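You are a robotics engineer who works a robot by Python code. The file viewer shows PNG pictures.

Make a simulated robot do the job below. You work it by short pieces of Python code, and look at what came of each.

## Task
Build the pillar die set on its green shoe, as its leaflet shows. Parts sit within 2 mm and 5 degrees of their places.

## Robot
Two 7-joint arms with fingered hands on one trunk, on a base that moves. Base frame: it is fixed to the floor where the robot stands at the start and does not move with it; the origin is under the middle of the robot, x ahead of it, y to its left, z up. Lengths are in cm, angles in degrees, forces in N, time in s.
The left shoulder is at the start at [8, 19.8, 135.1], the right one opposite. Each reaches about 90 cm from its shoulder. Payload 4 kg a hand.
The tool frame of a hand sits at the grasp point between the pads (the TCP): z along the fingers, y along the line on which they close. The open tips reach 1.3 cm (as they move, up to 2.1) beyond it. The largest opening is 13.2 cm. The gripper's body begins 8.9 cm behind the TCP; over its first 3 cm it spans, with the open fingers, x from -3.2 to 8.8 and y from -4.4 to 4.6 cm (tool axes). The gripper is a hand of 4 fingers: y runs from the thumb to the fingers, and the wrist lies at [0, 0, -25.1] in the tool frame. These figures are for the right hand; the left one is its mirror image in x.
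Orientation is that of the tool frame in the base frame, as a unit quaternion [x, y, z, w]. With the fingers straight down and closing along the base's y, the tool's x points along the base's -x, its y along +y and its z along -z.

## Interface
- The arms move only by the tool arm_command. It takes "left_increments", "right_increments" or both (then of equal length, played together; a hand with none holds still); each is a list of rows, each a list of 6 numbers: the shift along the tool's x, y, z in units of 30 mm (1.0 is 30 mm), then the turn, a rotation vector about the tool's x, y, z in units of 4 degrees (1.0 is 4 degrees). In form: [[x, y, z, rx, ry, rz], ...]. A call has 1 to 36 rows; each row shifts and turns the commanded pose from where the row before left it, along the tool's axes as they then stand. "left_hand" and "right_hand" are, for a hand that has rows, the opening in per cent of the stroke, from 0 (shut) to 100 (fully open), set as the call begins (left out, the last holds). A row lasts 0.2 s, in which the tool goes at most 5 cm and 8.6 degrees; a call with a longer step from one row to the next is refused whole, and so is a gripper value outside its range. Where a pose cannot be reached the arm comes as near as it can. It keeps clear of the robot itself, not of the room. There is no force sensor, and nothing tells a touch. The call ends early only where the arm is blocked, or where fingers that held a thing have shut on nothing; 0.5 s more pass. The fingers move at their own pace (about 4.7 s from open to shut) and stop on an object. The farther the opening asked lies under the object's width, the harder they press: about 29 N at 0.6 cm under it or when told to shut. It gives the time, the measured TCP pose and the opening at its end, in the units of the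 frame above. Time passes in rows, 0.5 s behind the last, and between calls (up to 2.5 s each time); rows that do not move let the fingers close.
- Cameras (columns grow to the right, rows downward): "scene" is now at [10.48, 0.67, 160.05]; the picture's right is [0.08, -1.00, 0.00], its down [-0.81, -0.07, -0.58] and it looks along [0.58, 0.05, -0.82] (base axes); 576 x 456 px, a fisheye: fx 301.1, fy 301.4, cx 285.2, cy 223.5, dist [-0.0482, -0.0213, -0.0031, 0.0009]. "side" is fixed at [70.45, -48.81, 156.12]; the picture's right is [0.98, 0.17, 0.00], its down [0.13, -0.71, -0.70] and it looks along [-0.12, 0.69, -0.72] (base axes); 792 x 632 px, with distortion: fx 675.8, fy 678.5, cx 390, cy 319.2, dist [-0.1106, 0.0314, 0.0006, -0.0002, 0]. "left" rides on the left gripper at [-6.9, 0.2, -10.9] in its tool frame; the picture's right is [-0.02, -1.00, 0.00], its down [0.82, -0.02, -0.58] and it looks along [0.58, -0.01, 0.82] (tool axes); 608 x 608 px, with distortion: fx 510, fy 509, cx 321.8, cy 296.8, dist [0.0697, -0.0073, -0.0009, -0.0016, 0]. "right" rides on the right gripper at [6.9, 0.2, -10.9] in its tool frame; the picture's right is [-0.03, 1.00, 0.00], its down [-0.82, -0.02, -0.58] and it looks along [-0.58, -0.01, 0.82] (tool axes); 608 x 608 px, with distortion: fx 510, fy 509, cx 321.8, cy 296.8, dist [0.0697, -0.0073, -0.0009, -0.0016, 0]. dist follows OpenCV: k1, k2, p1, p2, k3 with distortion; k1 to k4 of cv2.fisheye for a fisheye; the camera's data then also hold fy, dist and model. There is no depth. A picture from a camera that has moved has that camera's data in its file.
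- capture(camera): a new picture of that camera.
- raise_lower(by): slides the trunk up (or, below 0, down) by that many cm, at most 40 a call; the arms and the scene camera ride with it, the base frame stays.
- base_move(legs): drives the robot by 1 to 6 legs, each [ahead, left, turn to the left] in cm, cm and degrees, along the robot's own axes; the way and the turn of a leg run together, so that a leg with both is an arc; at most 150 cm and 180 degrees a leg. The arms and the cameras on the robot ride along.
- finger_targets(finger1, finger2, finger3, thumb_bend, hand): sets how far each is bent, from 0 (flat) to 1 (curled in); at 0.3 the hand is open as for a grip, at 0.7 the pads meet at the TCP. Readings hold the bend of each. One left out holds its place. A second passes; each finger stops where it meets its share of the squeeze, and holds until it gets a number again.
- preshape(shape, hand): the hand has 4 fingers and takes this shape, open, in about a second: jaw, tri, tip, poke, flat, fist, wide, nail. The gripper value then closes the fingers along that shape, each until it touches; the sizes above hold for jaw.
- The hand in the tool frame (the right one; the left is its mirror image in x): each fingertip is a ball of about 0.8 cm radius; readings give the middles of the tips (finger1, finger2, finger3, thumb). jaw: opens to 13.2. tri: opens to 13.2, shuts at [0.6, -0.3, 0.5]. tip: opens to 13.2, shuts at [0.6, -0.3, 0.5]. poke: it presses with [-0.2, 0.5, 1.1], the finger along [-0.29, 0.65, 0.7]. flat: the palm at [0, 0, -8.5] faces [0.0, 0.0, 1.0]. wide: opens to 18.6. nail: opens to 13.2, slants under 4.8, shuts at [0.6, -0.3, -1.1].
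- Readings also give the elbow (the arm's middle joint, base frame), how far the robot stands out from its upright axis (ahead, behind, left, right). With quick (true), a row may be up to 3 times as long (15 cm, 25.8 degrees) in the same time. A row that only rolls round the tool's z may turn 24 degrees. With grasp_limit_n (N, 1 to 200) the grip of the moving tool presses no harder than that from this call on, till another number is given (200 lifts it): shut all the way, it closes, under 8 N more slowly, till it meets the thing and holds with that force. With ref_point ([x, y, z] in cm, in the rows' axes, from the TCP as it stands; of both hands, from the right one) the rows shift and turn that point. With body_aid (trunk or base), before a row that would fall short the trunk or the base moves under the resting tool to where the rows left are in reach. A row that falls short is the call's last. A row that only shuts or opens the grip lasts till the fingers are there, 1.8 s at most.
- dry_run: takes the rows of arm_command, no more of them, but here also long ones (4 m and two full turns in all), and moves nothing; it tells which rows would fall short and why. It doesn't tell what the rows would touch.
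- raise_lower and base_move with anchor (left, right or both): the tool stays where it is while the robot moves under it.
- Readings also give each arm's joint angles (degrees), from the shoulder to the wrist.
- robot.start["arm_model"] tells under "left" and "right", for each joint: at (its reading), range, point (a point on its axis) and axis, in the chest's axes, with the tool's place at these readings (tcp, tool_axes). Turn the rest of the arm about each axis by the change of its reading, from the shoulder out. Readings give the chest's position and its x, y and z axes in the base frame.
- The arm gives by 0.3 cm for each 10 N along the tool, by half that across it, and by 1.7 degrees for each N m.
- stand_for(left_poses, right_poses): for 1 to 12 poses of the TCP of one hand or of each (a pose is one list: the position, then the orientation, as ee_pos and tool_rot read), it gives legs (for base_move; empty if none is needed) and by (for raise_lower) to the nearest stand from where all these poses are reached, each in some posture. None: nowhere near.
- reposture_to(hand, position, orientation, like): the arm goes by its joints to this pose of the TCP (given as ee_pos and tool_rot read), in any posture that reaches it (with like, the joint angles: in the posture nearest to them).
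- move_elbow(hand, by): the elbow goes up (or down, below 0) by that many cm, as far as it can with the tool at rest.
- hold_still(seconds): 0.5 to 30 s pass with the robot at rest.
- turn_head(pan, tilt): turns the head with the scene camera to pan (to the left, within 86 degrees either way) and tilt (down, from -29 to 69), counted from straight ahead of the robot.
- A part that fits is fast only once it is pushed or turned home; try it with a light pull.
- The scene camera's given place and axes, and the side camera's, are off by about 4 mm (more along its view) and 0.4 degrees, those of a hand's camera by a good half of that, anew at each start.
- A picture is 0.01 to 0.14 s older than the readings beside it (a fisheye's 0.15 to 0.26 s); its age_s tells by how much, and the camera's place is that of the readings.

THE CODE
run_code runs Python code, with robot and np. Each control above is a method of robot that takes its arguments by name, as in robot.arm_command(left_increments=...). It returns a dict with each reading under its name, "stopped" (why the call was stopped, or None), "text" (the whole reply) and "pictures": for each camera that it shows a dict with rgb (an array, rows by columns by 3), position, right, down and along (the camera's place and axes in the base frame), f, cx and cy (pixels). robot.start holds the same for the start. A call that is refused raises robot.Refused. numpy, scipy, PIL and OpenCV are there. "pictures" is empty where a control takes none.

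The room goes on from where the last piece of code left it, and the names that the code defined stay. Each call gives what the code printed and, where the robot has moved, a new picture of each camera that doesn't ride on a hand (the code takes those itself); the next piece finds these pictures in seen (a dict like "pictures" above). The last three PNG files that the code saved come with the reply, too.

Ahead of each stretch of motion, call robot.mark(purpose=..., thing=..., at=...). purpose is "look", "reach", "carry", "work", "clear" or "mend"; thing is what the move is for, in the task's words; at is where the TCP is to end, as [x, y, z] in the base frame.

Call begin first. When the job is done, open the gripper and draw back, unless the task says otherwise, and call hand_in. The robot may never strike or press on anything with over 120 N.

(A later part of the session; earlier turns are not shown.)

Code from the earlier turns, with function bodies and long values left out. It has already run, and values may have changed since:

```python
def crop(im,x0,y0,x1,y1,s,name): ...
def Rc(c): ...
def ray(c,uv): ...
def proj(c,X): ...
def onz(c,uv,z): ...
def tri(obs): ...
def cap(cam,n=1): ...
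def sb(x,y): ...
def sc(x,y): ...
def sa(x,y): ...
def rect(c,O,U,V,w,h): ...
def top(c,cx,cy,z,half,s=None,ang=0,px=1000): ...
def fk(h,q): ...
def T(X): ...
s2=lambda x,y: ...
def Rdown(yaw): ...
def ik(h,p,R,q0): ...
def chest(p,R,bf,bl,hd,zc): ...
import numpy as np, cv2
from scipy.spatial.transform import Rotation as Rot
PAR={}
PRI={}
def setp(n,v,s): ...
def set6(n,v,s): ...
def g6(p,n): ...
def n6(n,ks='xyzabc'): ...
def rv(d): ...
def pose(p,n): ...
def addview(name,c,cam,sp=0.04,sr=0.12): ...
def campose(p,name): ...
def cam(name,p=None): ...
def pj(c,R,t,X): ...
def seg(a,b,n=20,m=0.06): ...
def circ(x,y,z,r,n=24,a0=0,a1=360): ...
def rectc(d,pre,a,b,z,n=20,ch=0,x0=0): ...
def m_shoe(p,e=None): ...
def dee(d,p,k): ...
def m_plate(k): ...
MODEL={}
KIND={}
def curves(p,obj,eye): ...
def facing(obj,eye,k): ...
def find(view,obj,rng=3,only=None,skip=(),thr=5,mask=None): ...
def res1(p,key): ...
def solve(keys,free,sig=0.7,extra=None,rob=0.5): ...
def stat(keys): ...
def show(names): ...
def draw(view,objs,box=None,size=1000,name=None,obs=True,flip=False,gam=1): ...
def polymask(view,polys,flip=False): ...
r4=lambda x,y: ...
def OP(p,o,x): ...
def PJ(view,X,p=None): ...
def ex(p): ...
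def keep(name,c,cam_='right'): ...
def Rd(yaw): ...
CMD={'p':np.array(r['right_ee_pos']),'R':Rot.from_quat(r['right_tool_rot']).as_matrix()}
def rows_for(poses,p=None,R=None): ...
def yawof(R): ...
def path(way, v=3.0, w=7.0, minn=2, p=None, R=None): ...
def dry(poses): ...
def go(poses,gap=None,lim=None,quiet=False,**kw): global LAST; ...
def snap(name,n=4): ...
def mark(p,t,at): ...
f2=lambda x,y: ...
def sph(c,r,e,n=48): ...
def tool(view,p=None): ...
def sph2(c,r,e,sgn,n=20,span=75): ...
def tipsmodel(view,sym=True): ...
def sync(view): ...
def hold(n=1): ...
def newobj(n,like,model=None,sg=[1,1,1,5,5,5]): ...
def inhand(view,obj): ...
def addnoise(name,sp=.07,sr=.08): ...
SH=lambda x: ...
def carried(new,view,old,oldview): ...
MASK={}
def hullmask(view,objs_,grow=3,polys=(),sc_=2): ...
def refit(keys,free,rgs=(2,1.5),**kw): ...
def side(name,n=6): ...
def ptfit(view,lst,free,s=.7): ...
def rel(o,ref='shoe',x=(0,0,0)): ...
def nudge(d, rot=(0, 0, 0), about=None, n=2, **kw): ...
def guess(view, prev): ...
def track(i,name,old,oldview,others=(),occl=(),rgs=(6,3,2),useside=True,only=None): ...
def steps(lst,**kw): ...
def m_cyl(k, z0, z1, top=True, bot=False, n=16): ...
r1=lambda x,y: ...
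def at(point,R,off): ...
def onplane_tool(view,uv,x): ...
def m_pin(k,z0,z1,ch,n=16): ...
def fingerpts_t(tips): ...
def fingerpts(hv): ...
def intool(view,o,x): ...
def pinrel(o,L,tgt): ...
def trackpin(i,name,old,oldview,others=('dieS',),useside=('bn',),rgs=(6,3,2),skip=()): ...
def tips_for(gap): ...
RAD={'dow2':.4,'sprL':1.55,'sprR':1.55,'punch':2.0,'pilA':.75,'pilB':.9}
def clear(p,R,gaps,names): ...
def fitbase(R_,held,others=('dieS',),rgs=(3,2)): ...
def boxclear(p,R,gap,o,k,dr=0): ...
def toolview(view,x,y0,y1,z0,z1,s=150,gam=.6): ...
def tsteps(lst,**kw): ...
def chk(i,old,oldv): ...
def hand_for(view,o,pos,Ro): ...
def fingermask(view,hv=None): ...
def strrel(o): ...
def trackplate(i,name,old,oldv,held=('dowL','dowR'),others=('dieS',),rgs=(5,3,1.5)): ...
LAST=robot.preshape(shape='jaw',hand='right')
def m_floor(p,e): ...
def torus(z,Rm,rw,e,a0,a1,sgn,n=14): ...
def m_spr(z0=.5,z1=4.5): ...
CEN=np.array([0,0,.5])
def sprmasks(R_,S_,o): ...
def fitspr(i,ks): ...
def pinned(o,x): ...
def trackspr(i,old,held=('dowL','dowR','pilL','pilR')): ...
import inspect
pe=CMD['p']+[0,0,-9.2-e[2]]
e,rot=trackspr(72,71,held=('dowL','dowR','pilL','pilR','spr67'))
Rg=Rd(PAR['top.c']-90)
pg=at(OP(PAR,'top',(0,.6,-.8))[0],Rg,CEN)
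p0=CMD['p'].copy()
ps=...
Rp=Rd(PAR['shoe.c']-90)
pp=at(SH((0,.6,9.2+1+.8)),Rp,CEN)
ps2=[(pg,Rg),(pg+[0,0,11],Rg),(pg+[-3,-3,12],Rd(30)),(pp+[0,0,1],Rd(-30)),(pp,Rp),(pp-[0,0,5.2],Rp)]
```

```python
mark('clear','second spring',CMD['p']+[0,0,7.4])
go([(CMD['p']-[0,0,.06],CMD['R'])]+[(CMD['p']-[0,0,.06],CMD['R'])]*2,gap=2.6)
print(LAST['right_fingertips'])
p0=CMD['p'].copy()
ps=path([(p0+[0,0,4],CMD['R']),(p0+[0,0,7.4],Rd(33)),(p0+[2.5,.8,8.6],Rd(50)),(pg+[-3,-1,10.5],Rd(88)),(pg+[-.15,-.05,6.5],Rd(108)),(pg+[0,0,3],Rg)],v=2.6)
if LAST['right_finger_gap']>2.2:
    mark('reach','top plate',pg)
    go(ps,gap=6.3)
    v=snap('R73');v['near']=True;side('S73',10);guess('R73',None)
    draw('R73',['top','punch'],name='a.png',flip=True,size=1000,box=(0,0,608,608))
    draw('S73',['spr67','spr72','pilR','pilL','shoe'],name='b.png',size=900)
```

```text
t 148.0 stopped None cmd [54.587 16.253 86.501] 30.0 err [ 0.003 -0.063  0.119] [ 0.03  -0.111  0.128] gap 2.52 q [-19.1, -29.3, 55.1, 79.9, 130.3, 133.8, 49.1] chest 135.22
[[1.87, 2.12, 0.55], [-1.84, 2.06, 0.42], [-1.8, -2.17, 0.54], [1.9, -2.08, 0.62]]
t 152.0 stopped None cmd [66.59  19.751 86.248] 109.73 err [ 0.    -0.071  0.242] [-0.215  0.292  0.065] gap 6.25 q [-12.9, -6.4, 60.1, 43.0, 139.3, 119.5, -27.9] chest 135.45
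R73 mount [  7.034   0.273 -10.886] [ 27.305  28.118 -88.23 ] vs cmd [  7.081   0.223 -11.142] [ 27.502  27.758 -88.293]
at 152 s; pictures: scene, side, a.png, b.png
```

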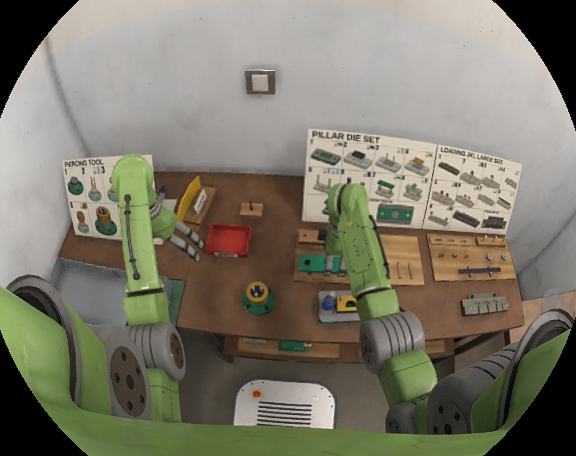

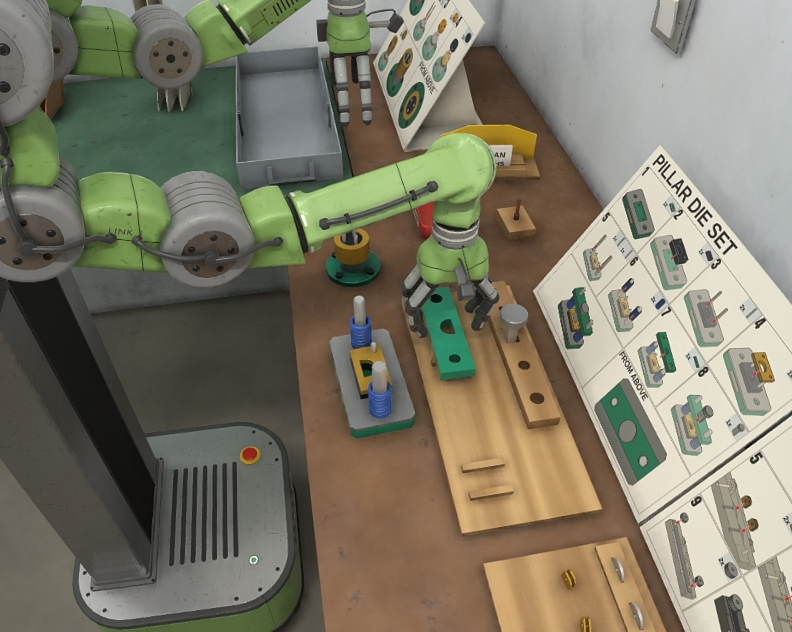

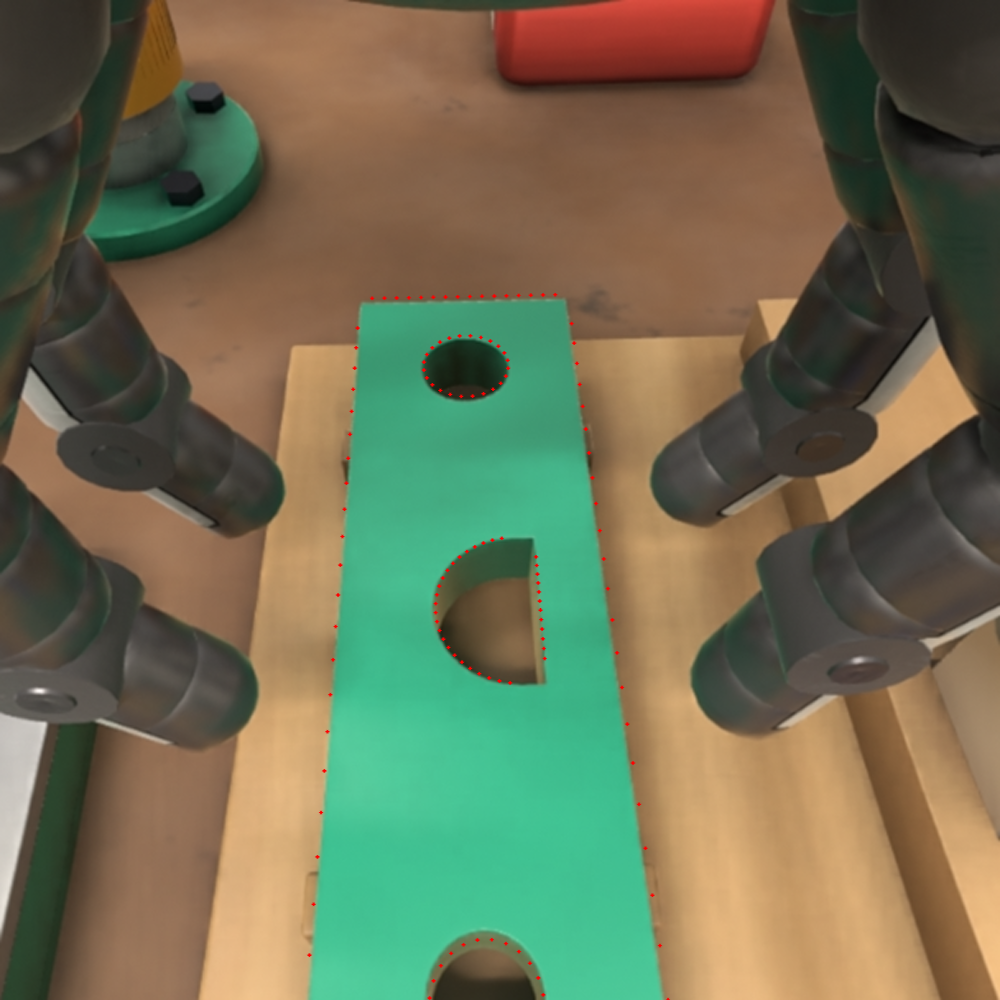

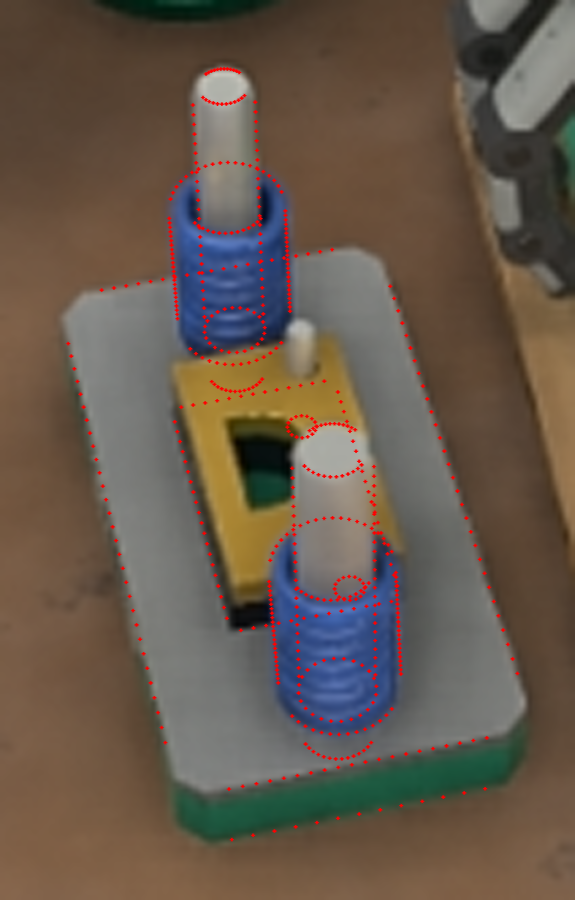

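```python
print(MODEL['top'](PAR,np.array([0,10,10.])).keys())
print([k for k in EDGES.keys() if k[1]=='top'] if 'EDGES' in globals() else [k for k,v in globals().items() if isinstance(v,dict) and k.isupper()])
MASK['R73','top']=fingermask('R73')
refit([('R73','top')],n6('vR73'),rgs=(7,4,2))
print(intool('R73','top',[(0,0,0),(0,.6,-.8)]),tool('R73')[1]-CMD['p'],np.degrees(Rot.from_matrix(tool('R73')[0]@CMD['R'].T).as_rotvec()))
draw('R73',['top'],name='a.png',flip=True,size=1100)
print({k:PRI[k] for k in PRI if k.startswith('t.') or k.startswith('top.')})
```

```text
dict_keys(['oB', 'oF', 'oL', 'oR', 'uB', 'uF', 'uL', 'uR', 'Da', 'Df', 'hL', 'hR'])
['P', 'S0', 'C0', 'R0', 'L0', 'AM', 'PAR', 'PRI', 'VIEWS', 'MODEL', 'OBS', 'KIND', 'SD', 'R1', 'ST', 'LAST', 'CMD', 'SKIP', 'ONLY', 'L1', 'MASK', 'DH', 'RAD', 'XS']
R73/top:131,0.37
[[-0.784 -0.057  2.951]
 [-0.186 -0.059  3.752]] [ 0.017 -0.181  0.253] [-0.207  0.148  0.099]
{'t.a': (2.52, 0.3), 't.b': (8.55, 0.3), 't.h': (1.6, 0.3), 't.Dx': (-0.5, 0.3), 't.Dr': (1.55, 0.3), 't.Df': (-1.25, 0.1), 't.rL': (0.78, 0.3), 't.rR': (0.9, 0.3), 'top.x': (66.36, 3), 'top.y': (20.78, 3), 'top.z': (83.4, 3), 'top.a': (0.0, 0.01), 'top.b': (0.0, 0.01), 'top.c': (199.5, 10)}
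at 152 s; pictures: a.png
```

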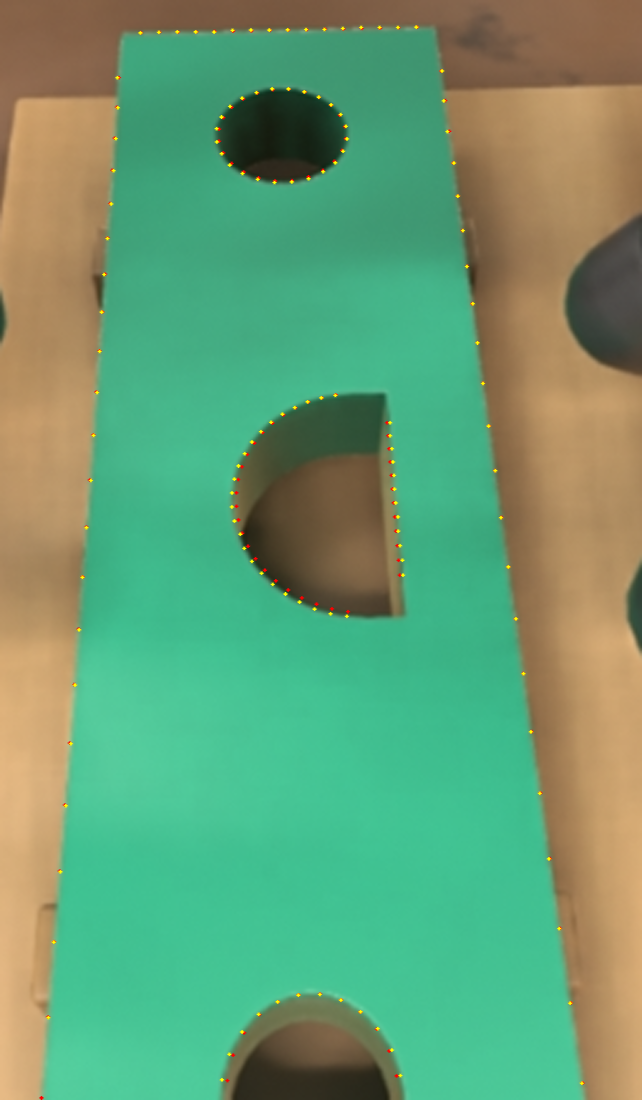

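```python
refit([('R73','top')],n6('vR73')+['t.Dx','t.Dr','t.Df','t.rL','t.rR'],rgs=(2,1.5))
print({k:round(float(v),3) for k,v in PAR.items() if k.startswith('t.')})
sync('R73')
ps=path([(pg+[0,0,1.5],Rg),(pg-[0,0,.1],Rg)],v=1.0,minn=4)
go(ps)
v=snap('R74');v['near']=True;guess('R74',None);MASK['R74','top']=fingermask('R74')
refit([('R74','top')],n6('vR74'),rgs=(7,4,2))
print(intool('R74','top',[(0,0,0),(0,.6,-.8)]),tool('R74')[1]-CMD['p'],LAST['right_fingertips'])
draw('R74',['top','punch'],name='a.png',flip=True,size=1000,box=(0,0,608,608))
side('S74',6);draw('S74',['top','punch'],name='b.png',size=800)
```

```text
R73/top:131,0.16
{'t.a': 2.508, 't.b': 8.501, 't.h': 1.562, 't.Dx': -0.79, 't.Dr': 1.536, 't.Df': -1.254, 't.rL': 0.831, 't.rR': 0.978}
t 153.4 stopped None cmd [66.59  19.751 83.148] 109.73 err [ 0.11   0.089 -0.028] [-0.038 -0.253 -0.348] gap 6.25 q [-13.0, -4.4, 53.9, 42.9, 143.0, 112.6, -23.6] chest 135.45
R74 mount [  6.906   0.279 -10.877] [ 27.453  28.067 -88.295] vs cmd [  6.834   0.23  -10.862] [ 27.12   28.249 -88.58 ]
R74/top:134,0.20
[[-0.714  0.092 -0.521]
 [-0.118  0.091  0.281]] [ 0.124 -0.08  -0.118] [[1.75, 3.89, 0.48], [-1.78, 3.88, 0.62], [-1.85, -3.82, 0.48], [1.89, -3.97, 0.49]]
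at 153 s; pictures: scene, side, a.png, b.png
```

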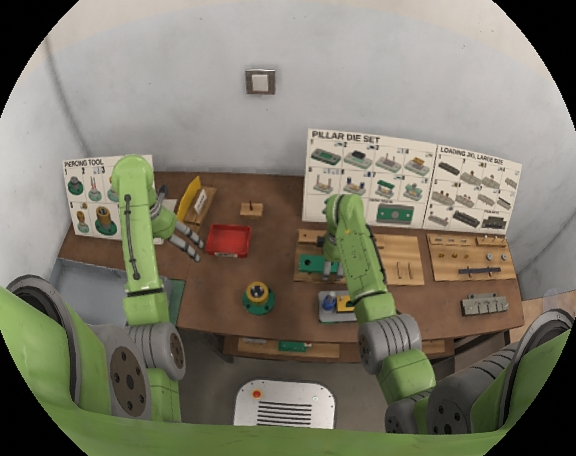

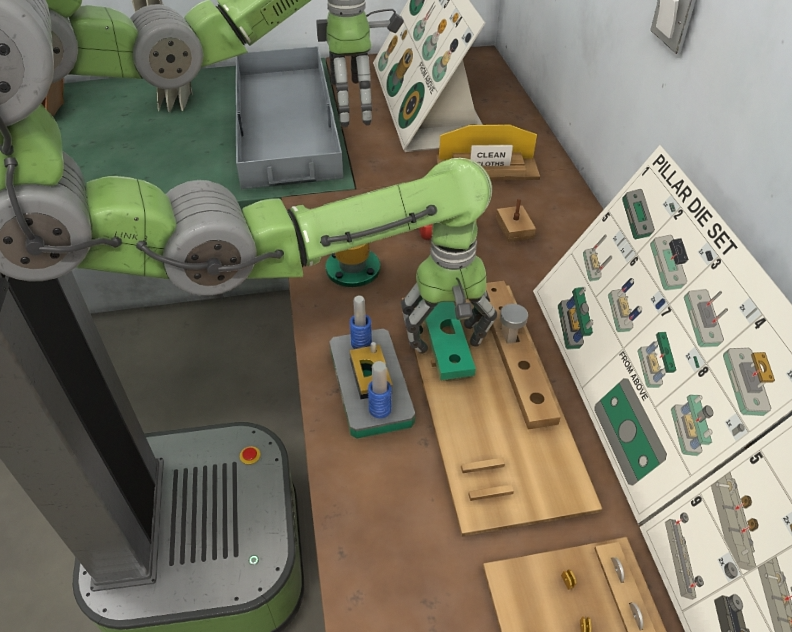

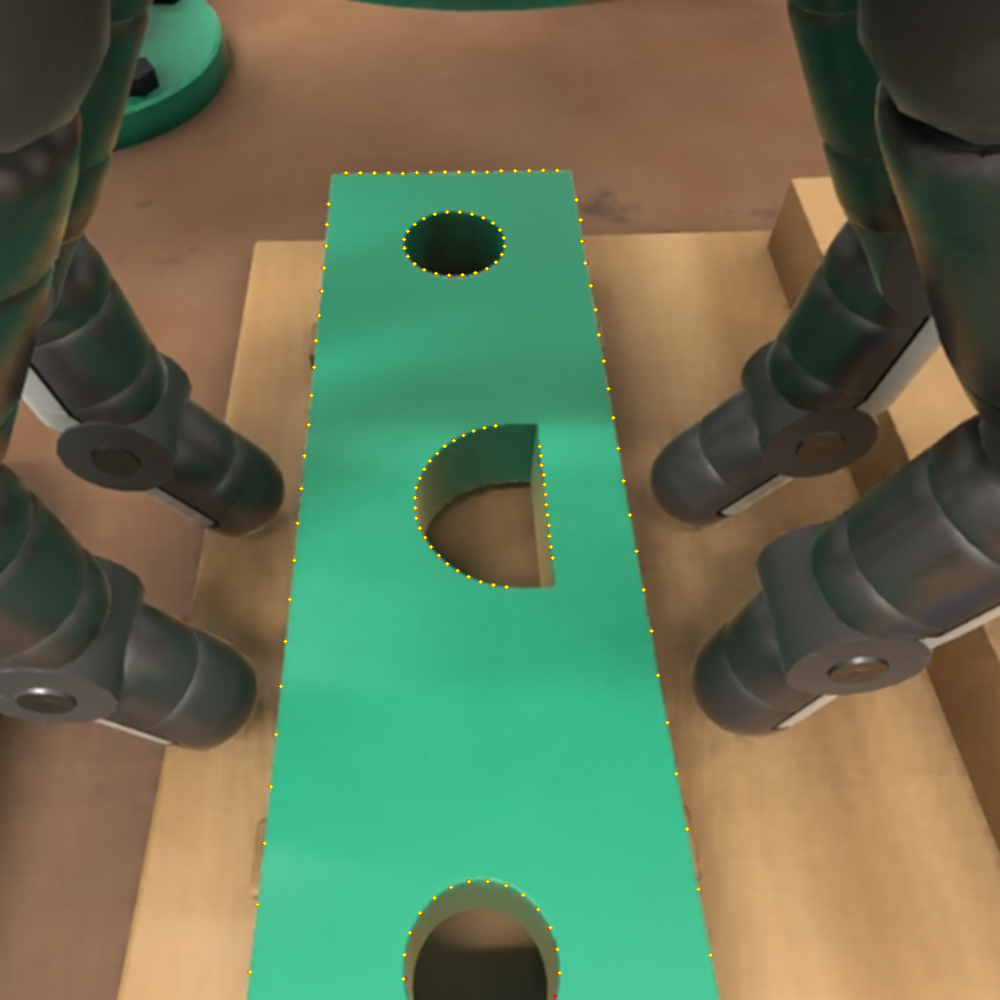

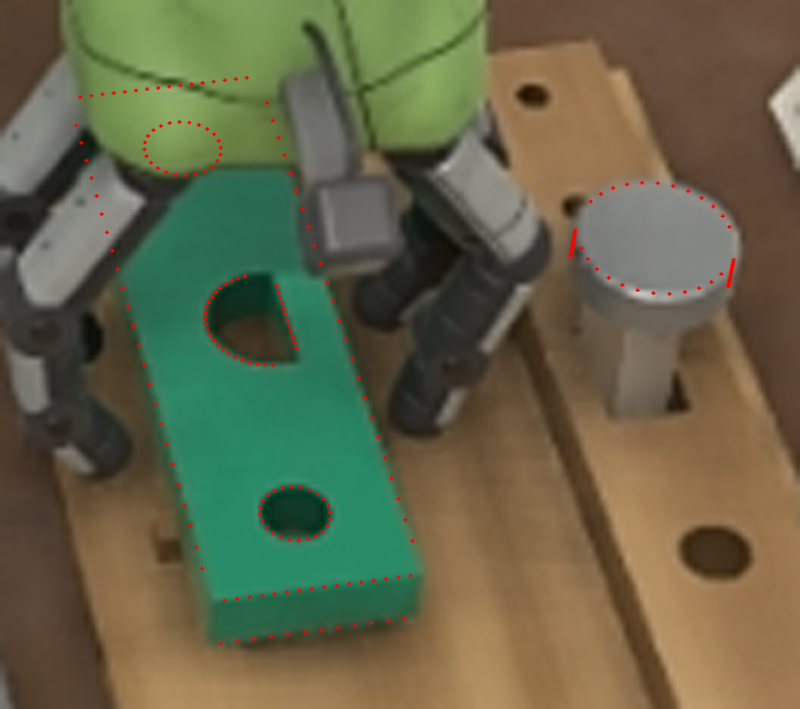

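```python
go([(CMD['p']+[0,0,.1],CMD['R'])]*4,gap=0,lim=22)
print(LAST['right_fingertips'])
v=snap('R75');v['near']=True;guess('R75','R74');newobj('top75','top');MASK['R75','top75']=fingermask('R75')
refit([('R75','top75')],n6('top75'),rgs=(7,4,2))
print(inhand('R75','top75')[1],np.degrees(Rot.from_matrix(inhand('R75','top75')[0]@inhand('R74','top')[0].T).as_rotvec()),g6(PAR,'top75'))
draw('R75',['top75'],name='a.png',flip=True,size=1000,box=(0,0,608,608))
```

```text
t 155.1 stopped None cmd [66.59  19.751 83.248] 109.73 err [ 0.08   0.089 -0.078] [-0.066 -0.094 -0.348] gap 4.45 q [-13.0, -4.6, 54.1, 43.0, 142.9, 112.7, -23.7] chest 135.44
[[1.86, 3.02, 0.42], [-1.83, 3.15, 0.48], [-1.78, -2.84, 0.59], [1.81, -2.85, 0.47]]
R75 mount [  6.895   0.297 -10.879] [ 27.309  28.125 -88.171] vs cmd [  6.818   0.245 -10.812] [ 27.12   28.208 -88.5  ]
R75/top75:122,0.18
[-0.714  0.063 -0.478] [-0.078 -0.1    0.041] [ 66.366  20.408  83.714   0.187   0.173 199.807]
at 155 s; pictures: scene, side, a.png
```

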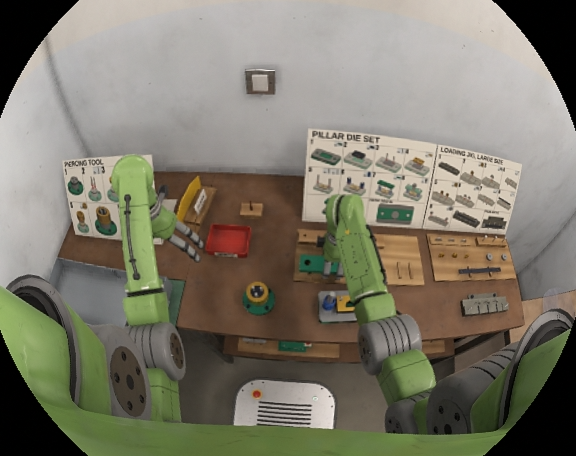

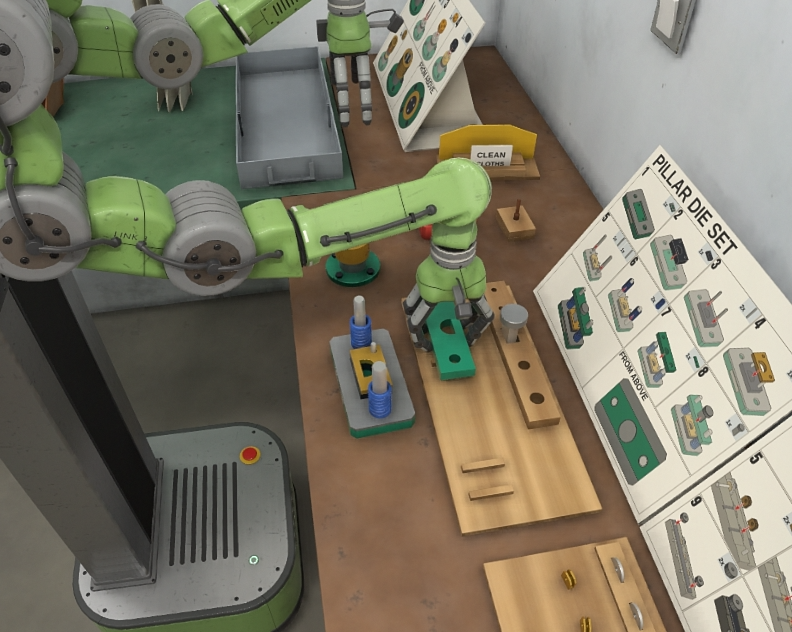

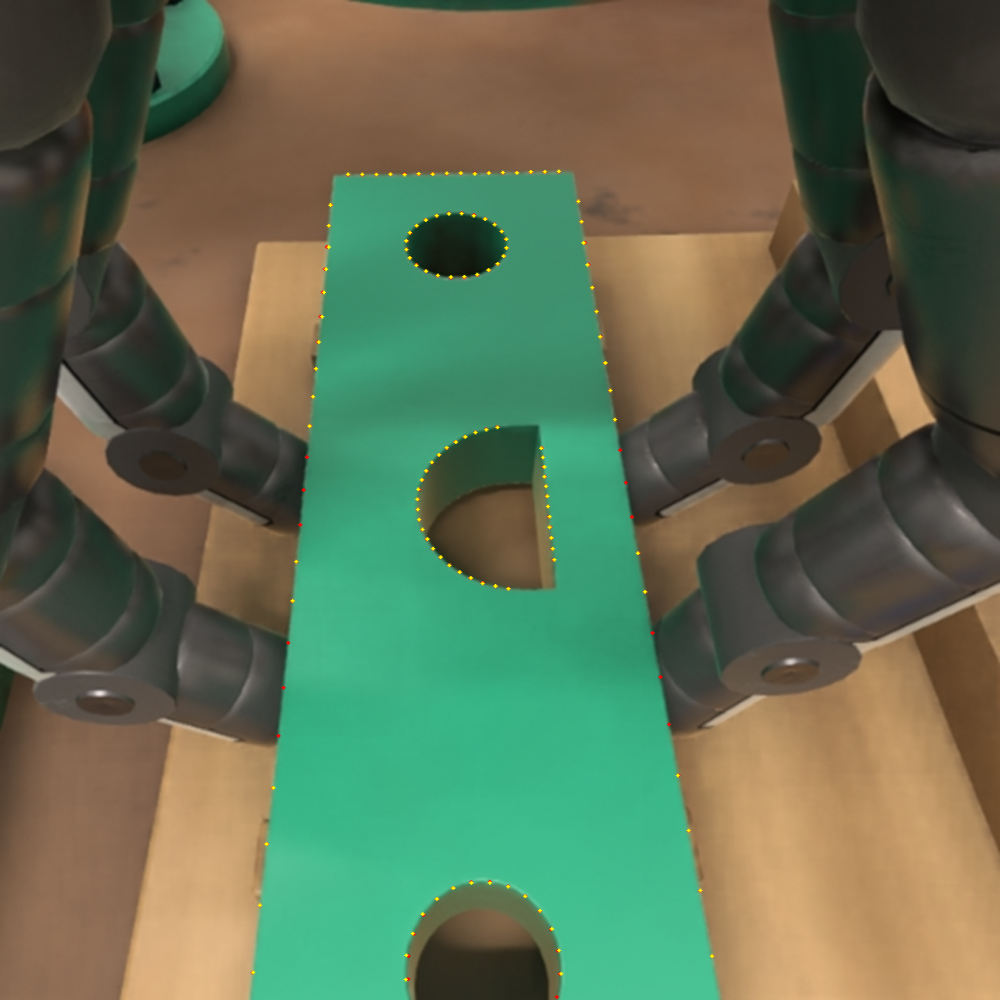

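```python
Rs,_=pose(PAR,'shoe')
pf,Rf=hand_for('R75','top75',SH((0,0,6.6)),Rs)
mark('carry','top plate',pf)
steps([(0,0,.4),(0,0,.6),(0,0,.5)])
print(LAST['right_fingertips'])
v=snap('R76');v['near']=True;guess('R76','R74');carried('top76','R76','top75','R75');MASK['R76','top76']=fingermask('R76')
refit([('R76','top76')],n6('top76'),rgs=(7,4,2))
print(inhand('R76','top76')[1],np.degrees(Rot.from_matrix(inhand('R76','top76')[0]@inhand('R75','top75')[0].T).as_rotvec()),g6(PAR,'top76'))
draw('R76',['top76'],name='a.png',flip=True,size=1000,box=(0,0,608,608))
```

```text
t 156.2 stopped None cmd [66.59  19.751 84.748] 109.73 err [ 0.07  -0.001 -0.128] [-0.132 -0.187 -0.348] gap 4.45 q [-13.0, -5.8, 56.8, 43.7, 141.1, 116.0, -25.3] chest 135.4
[[1.86, 3.02, 0.42], [-1.83, 3.15, 0.48], [-1.78, -2.84, 0.59], [1.81, -2.85, 0.47]]
R76 mount [  6.924   0.161 -10.938] [ 27.367  28.14  -88.216] vs cmd [  6.912   0.162 -10.832] [ 27.053  28.2   -88.541]
R76/top76:122,0.16
[-0.718  0.061 -0.441] [0.079 0.233 0.074] [  66.379   20.407   85.17    -0.046   -0.019 -160.31 ]
at 156 s; pictures: scene, side, a.png
```

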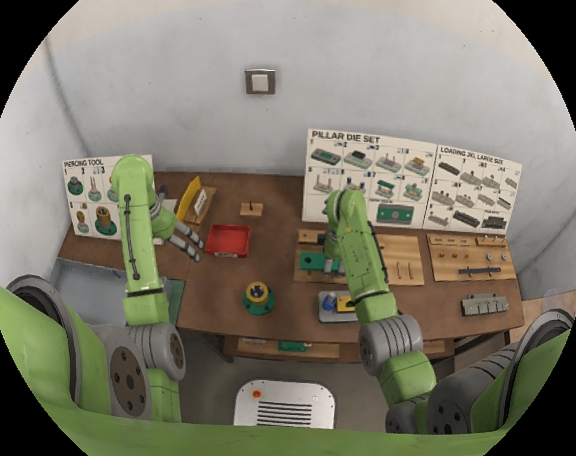

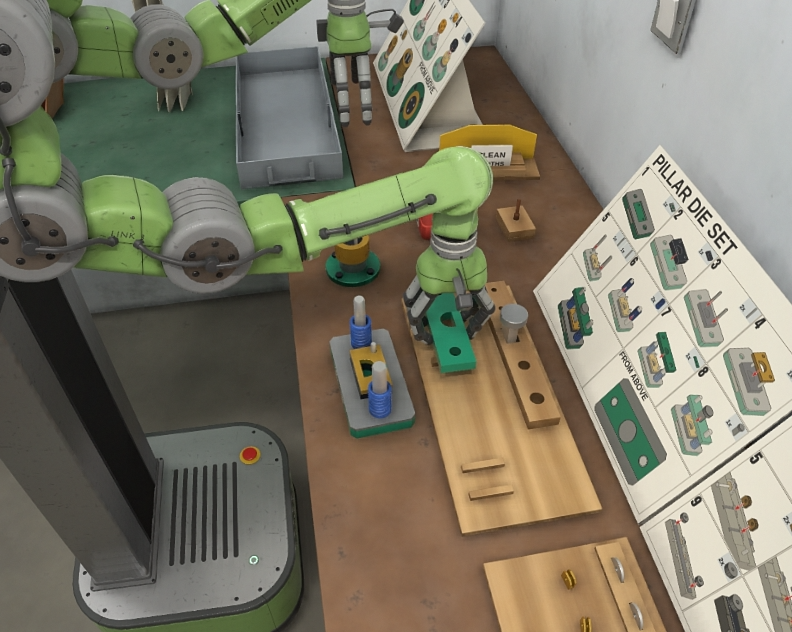

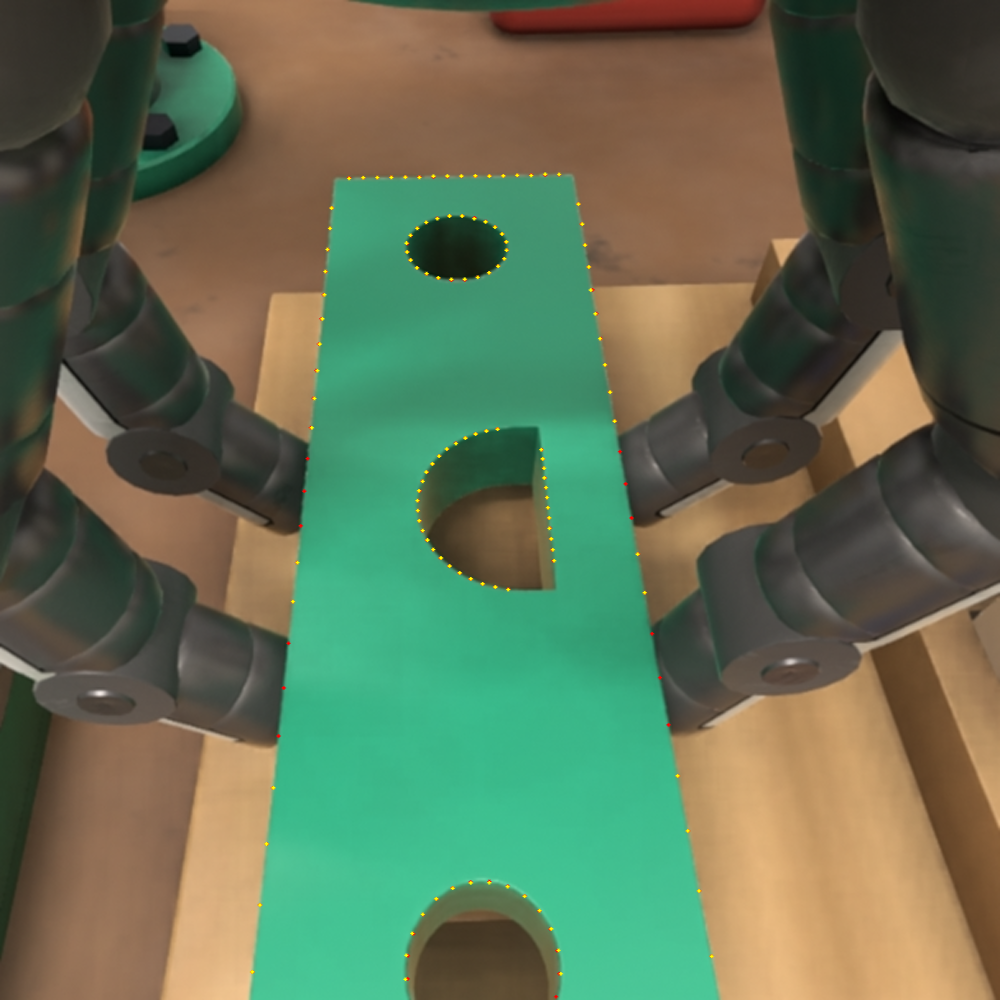

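```python
def plateclear(p,R,view,o,names):
    Ri,pi=inhand(view,o);xs=np.array([(x,y,-1.6) for x in np.linspace(-2.5,2.5,11) for y in np.linspace(-8.5,8.5,35)]);X=(xs@Ri.T+pi)@R.T+p;out={}
    for n in names:
        c=g6(PAR,n)[:3];dr=np.hypot(*(X[:,:2]-c[:2]).T)-RAD[n];dz=X[:,2]-c[2]
        out[n]=round(float(np.where((dr>0)&(dz>0),np.hypot(dr,dz),np.maximum(dr,dz)).min()),2)
    return out
ph,Rh=hand_for('R76','top76',SH((0,0,9.2+1.6+1.2)),Rs);p0=CMD['p'].copy();y0=yawof(CMD['R']);print(ph,yawof(Rh))
d=(ph-p0)*[1,1,0]
ps=path([(p0+[0,0,3.5],Rd(y0-3)),(p0+d*.03+[0,0,8],Rd(y0-22)),(p0+d*.2+[0,0,10.3],Rd(y0-62)),(p0+d*.65+[0,0,10.6],Rd(y0-122)),(ph-d*.03+[0,0,.9],Rd(y0-169)),(ph,Rh)],v=2.2,w=7.6)
for p,R in ps: print(p,round(yawof(R),1),plateclear(p,R,'R76','top76',['pilL','pilR','punch']),clear(p,R,[4.5],['pilL','pilR','punch']))
print(len(ps));dry(ps);print(robot.start['arm_model']['right'])
```

```text
[56.697 11.106 93.688] -66.48451999678124
[66.59  19.751 85.421] 109.6 {'pilL': 9.21, 'pilR': 8.99, 'punch': 5.0} {'pilL': 6.02, 'pilR': 10.04, 'punch': 2.41, 'leaf': 13.66}
[66.59  19.751 86.88 ] 108.5 {'pilL': 9.22, 'pilR': 8.88, 'punch': 5.03} {'pilL': 6.07, 'pilR': 10.09, 'punch': 2.93, 'leaf': 14.36}
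[66.585 19.747 88.753] 105.8 {'pilL': 9.22, 'pilR': 8.6, 'punch': 5.11} {'pilL': 6.35, 'pilR': 10.39, 'punch': 3.69, 'leaf': 15.24}
[66.506 19.678 90.674] 99.6 {'pilL': 9.05, 'pilR': 7.96, 'punch': 5.7} {'pilL': 6.35, 'pilR': 10.83, 'punch': 4.76, 'leaf': 16.17}
[66.368 19.557 92.262] 91.5 {'pilL': 8.58, 'pilR': 7.3, 'punch': 6.52} {'pilL': 6.35, 'pilR': 11.38, 'punch': 5.58, 'leaf': 17.02}
[66.211 19.42  93.077] 84.3 {'pilL': 7.98, 'pilR': 6.96, 'punch': 6.94} {'pilL': 6.42, 'pilR': 11.8, 'punch': 6.13, 'leaf': 17.59}
[65.999 19.234 93.67 ] 77.5 {'pilL': 7.29, 'pilR': 6.88, 'punch': 7.19} {'pilL': 6.5, 'pilR': 12.0, 'punch': 6.66, 'leaf': 18.17}
[65.734 19.003 94.167] 70.6 {'pilL': 6.51, 'pilR': 6.92, 'punch': 7.31} {'pilL': 6.59, 'pilR': 12.18, 'punch': 7.22, 'leaf': 18.77}
[65.427 18.735 94.562] 63.8 {'pilL': 5.7, 'pilR': 6.7, 'punch': 7.3} {'pilL': 6.54, 'pilR': 11.96, 'punch': 7.79, 'leaf': 19.37}
[65.091 18.441 94.848] 57.0 {'pilL': 4.88, 'pilR': 6.21, 'punch': 7.16} {'pilL': 6.42, 'pilR': 11.23, 'punch': 8.36, 'leaf': 20.0}
[64.737 18.132 95.018] 50.1 {'pilL': 4.11, 'pilR': 5.78, 'punch': 6.94} {'pilL': 6.26, 'pilR': 10.49, 'punch': 8.93, 'leaf': 20.62}
[64.362 17.804 95.09 ] 43.3 {'pilL': 3.44, 'pilR': 5.61, 'punch': 6.78} {'pilL': 6.09, 'pilR': 9.76, 'punch': 9.51, 'leaf': 21.26}
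[63.927 17.424 95.149] 36.4 {'pilL': 2.95, 'pilR': 5.72, 'punch': 6.79} {'pilL': 5.89, 'pilR': 9.01, 'punch': 10.2, 'leaf': 21.99}
[63.441 16.999 95.2  ] 29.6 {'pilL': 2.74, 'pilR': 6.09, 'punch': 6.96} {'pilL': 5.67, 'pilR': 8.28, 'punch': 10.99, 'leaf': 22.8}
[62.918 16.542 95.244] 22.7 {'pilL': 2.75, 'pilR': 6.67, 'punch': 7.29} {'pilL': 5.43, 'pilR': 7.61, 'punch': 11.88, 'leaf': 23.67}
[62.371 16.064 95.28 ] 15.9 {'pilL': 2.78, 'pilR': 7.19, 'punch': 7.6} {'pilL': 5.2, 'pilR': 7.03, 'punch': 12.36, 'leaf': 24.24}
[61.814 15.578 95.309] 9.1 {'pilL': 2.81, 'pilR': 7.42, 'punch': 7.83} {'pilL': 4.97, 'pilR': 6.57, 'punch': 12.58, 'leaf': 24.56}
[61.261 15.094 95.33 ] 2.2 {'pilL': 2.83, 'pilR': 7.38, 'punch': 8.23} {'pilL': 4.75, 'pilR': 6.25, 'punch': 12.84, 'leaf': 24.9}
[60.723 14.625 95.343] -4.6 {'pilL': 2.85, 'pilR': 7.09, 'punch': 8.89} {'pilL': 4.57, 'pilR': 6.09, 'punch': 13.13, 'leaf': 25.25}
[60.217 14.182 95.348] -11.5 {'pilL': 2.85, 'pilR': 6.59, 'punch': 9.78} {'pilL': 4.42, 'pilR': 5.52, 'punch': 13.45, 'leaf': 25.6}
[59.726 13.753 95.338] -18.3 {'pilL': 2.84, 'pilR': 5.91, 'punch': 10.87} {'pilL': 4.29, 'pilR': 4.91, 'punch': 13.81, 'leaf': 25.97}
[59.222 13.312 95.299] -25.2 {'pilL': 2.8, 'pilR': 5.05, 'punch': 12.14} {'pilL': 4.15, 'pilR': 4.43, 'punch': 14.23, 'leaf': 26.37}
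[58.718 12.872 95.229] -32.0 {'pilL': 2.73, 'pilR': 4.1, 'punch': 13.54} {'pilL': 4.01, 'pilR': 4.12, 'punch': 14.71, 'leaf': 26.81}
[58.23  12.445 95.125] -38.8 {'pilL': 2.63, 'pilR': 3.18, 'punch': 15.0} {'pilL': 3.89, 'pilR': 3.97, 'punch': 15.17, 'leaf': 27.2}
[57.769 12.043 94.984] -45.7 {'pilL': 2.49, 'pilR': 2.54, 'punch': 16.29} {'pilL': 3.79, 'pilR': 4.0, 'punch': 15.59, 'leaf': 27.58}
[57.351 11.678 94.805] -52.5 {'pilL': 2.31, 'pilR': 2.32, 'punch': 17.3} {'pilL': 3.75, 'pilR': 4.17, 'punch': 16.05, 'leaf': 27.95}
[56.989 11.362 94.584] -59.4 {'pilL': 2.08, 'pilR': 2.1, 'punch': 17.96} {'pilL': 3.75, 'pilR': 4.43, 'punch': 16.51, 'leaf': 28.3}
[56.78  11.179 94.018] -64.3 {'pilL': 1.53, 'pilR': 1.53, 'punch': 18.06} {'pilL': 3.59, 'pilR': 4.49, 'punch': 16.5, 'leaf': 28.31}
[56.697 11.106 93.688] -66.5 {'pilL': 1.2, 'pilR': 1.2, 'punch': 18.03} {'pilL': 3.52, 'pilR': 4.43, 'punch': 16.37, 'leaf': 28.28}
29
every row is in reach
right fingertips at the last pose, as now bent (base frame): [[58.7, 14.0, 93.0], [60.3, 10.7, 93.0], [54.8, 8.4, 93.0], [53.3, 11.7, 93.0]]
{'at': [-32.33, -56.97, 94.34, 80.69, 105.83, 163.87, 48.17], 'range': [[-107.0, 107.0], [-66.0, 124.0], [-26.0, 95.0], [2.0, 147.0], [-164.0, 164.0], [-164.0, 164.0], [-172.0, 172.0]], 'point': [[7.84, -19.81, 10.02], [7.85, -19.81, 0.01], [-4.03, -27.33, -9.16], [7.01, -20.34, -20.3], [15.72, -14.83, -18.87], [31.18, -5.04, -9.09], [31.19, -5.04, -16.09]], 'axis': [[0.0011, 0.0004, -1.0], [0.5349, -0.8449, 0.0003], [0.5349, -0.8449, 0.0003], [0.5349, -0.8449, 0.0003], [0.7451, 0.4718, 0.4715], [0.5783, 0.6455, -0.4989], [0.0013, 0.0008, -1.0]], 'slides': [False, False, False, False, False, False, False], 'tcp': [31.21, -5.02, -34.23], 'tool_axes': [[-1.0, 0.0001, -0.0013], [0.0001, 1.0, 0.0008],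 [0.0013, 0.0008, -1.0]]}
at 156 s; pictures: scene, side
```

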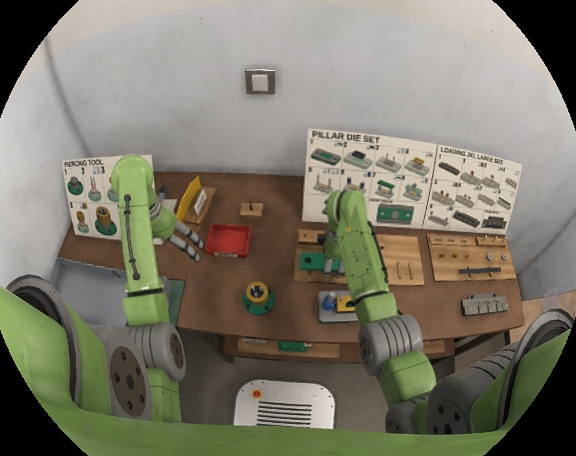

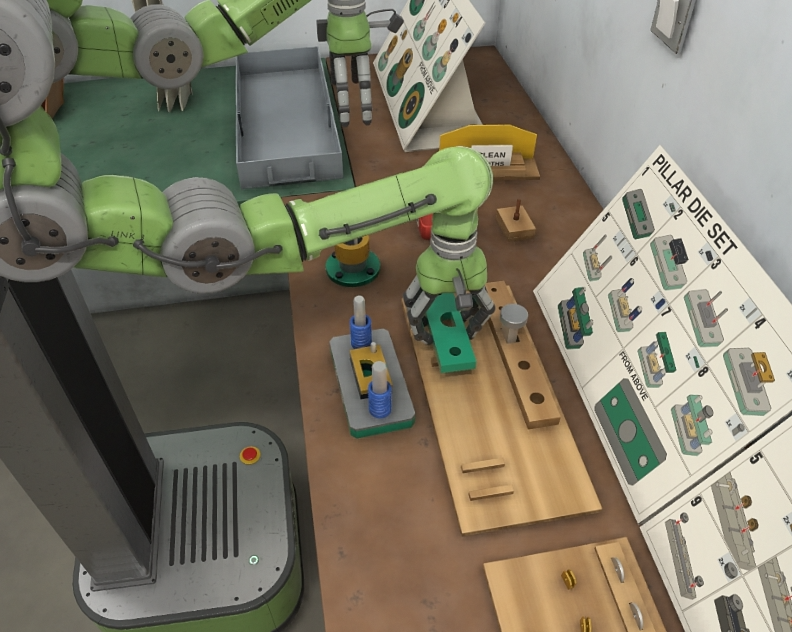

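```python
go(ps)
print(LAST['right_fingertips'])
v=snap('R77');v['near']=True;side('S77',10);guess('R77',None);carried('top77','R77','top76','R76');MASK['R77','top77']=fingermask('R77')
refit([('R77','top77')],n6('top77'),rgs=(7,4,2))
print(inhand('R77','top77')[1],np.degrees(Rot.from_matrix(inhand('R77','top77')[0]@inhand('R76','top76')[0].T).as_rotvec()),rel('top77'))
draw('R77',['top77','shoe','pilL'],name='a.png',flip=True,size=1100,box=(0,0,608,608))
draw('S77',['top77','shoe','pilL','pilR'],name='b.png',size=1000)
```

```text
t 163.0 stopped None cmd [56.697 11.106 93.688] -66.48 err [-0.027 -0.056 -0.128] [-0.008  0.163  0.153] gap 4.45 q [-9.3, -28.5, 56.2, 90.4, 105.6, 164.4, 110.7] chest 135.44
[[1.86, 3.02, 0.42], [-1.83, 3.15, 0.48], [-1.78, -2.84, 0.59], [1.81, -2.85, 0.47]]
R77 mount [  7.023   0.143 -10.821] [ 27.429  27.992 -88.286] vs cmd [  6.971   0.106 -10.7  ] [ 27.294  28.017 -88.102]
R77/top77:122,0.18
[-0.728  0.058 -0.438] [-0.068  0.023  0.012] (array([-0.001,  0.005, 11.987]), array([0.105, 0.037, 0.154]))
at 163 s; pictures: scene, side, a.png, b.png
```

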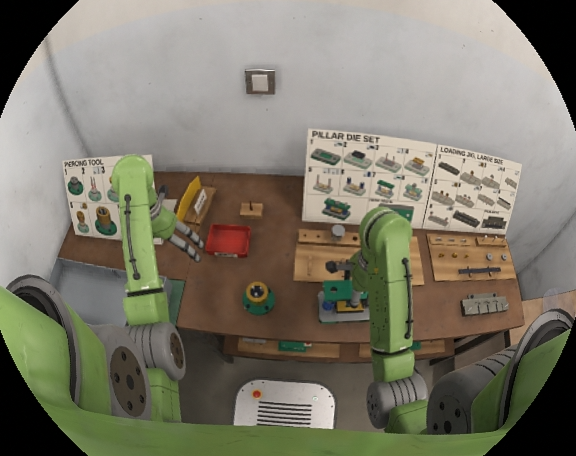

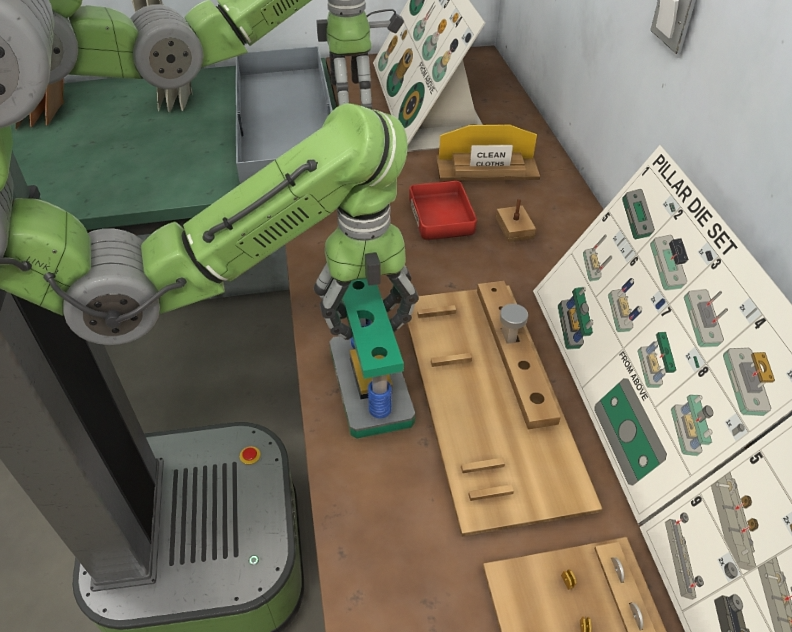

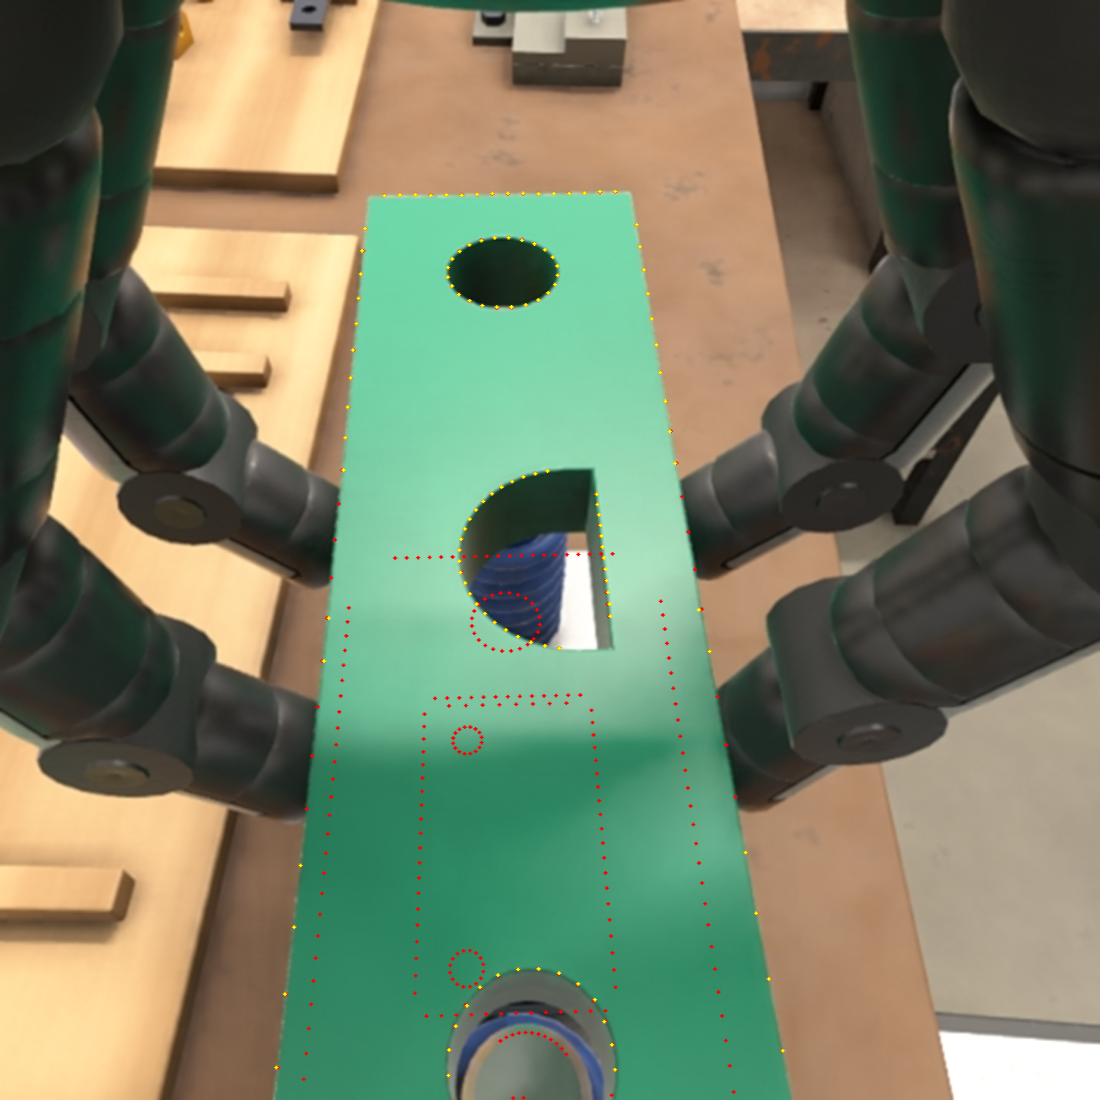

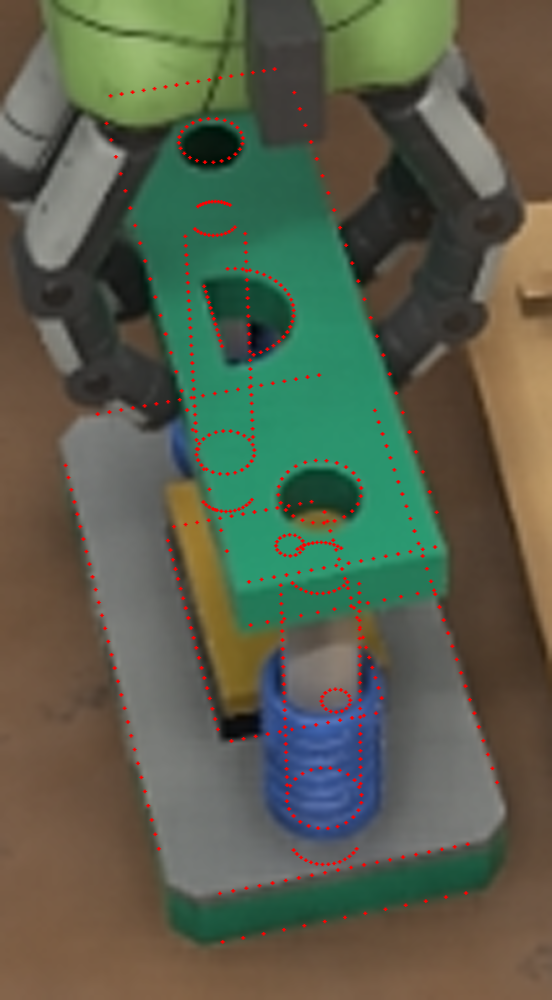

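```python
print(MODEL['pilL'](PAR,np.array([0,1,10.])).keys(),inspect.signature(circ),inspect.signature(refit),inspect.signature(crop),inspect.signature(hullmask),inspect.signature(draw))
d_=MODEL['pilL'](PAR,np.array([0,1,10.]));print({k:(v[0][:2] if isinstance(v,tuple) else v[:2]) for k,v in d_.items()})
print(circ(0,0,0,1) if False else '', {k:round(float(v),3) for k,v in PAR.items() if k.split('.')[0] in('A','B','a','b','pA','pB')})
draw('R77',[],name='a.png',flip=True,size=1000,box=(250,0,380,90))
print([ (k,PRI[k]) for k in n6('vR77')])
```

```text
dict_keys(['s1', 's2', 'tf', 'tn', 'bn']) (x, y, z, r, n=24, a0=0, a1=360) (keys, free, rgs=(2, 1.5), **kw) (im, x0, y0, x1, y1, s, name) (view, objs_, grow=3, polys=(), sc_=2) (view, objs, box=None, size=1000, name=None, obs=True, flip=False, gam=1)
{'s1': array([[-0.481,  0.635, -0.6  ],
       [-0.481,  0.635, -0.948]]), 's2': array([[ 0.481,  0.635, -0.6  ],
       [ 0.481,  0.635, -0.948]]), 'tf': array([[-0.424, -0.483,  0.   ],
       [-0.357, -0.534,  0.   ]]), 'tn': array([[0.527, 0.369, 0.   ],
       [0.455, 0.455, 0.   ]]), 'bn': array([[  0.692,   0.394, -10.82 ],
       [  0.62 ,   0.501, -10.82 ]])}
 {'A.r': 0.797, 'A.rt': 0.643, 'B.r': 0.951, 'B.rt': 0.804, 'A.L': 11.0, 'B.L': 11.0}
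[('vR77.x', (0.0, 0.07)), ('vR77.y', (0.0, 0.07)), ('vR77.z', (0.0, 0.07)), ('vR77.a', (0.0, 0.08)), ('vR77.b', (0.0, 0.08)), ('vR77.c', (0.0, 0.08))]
at 163 s; pictures: a.png
```

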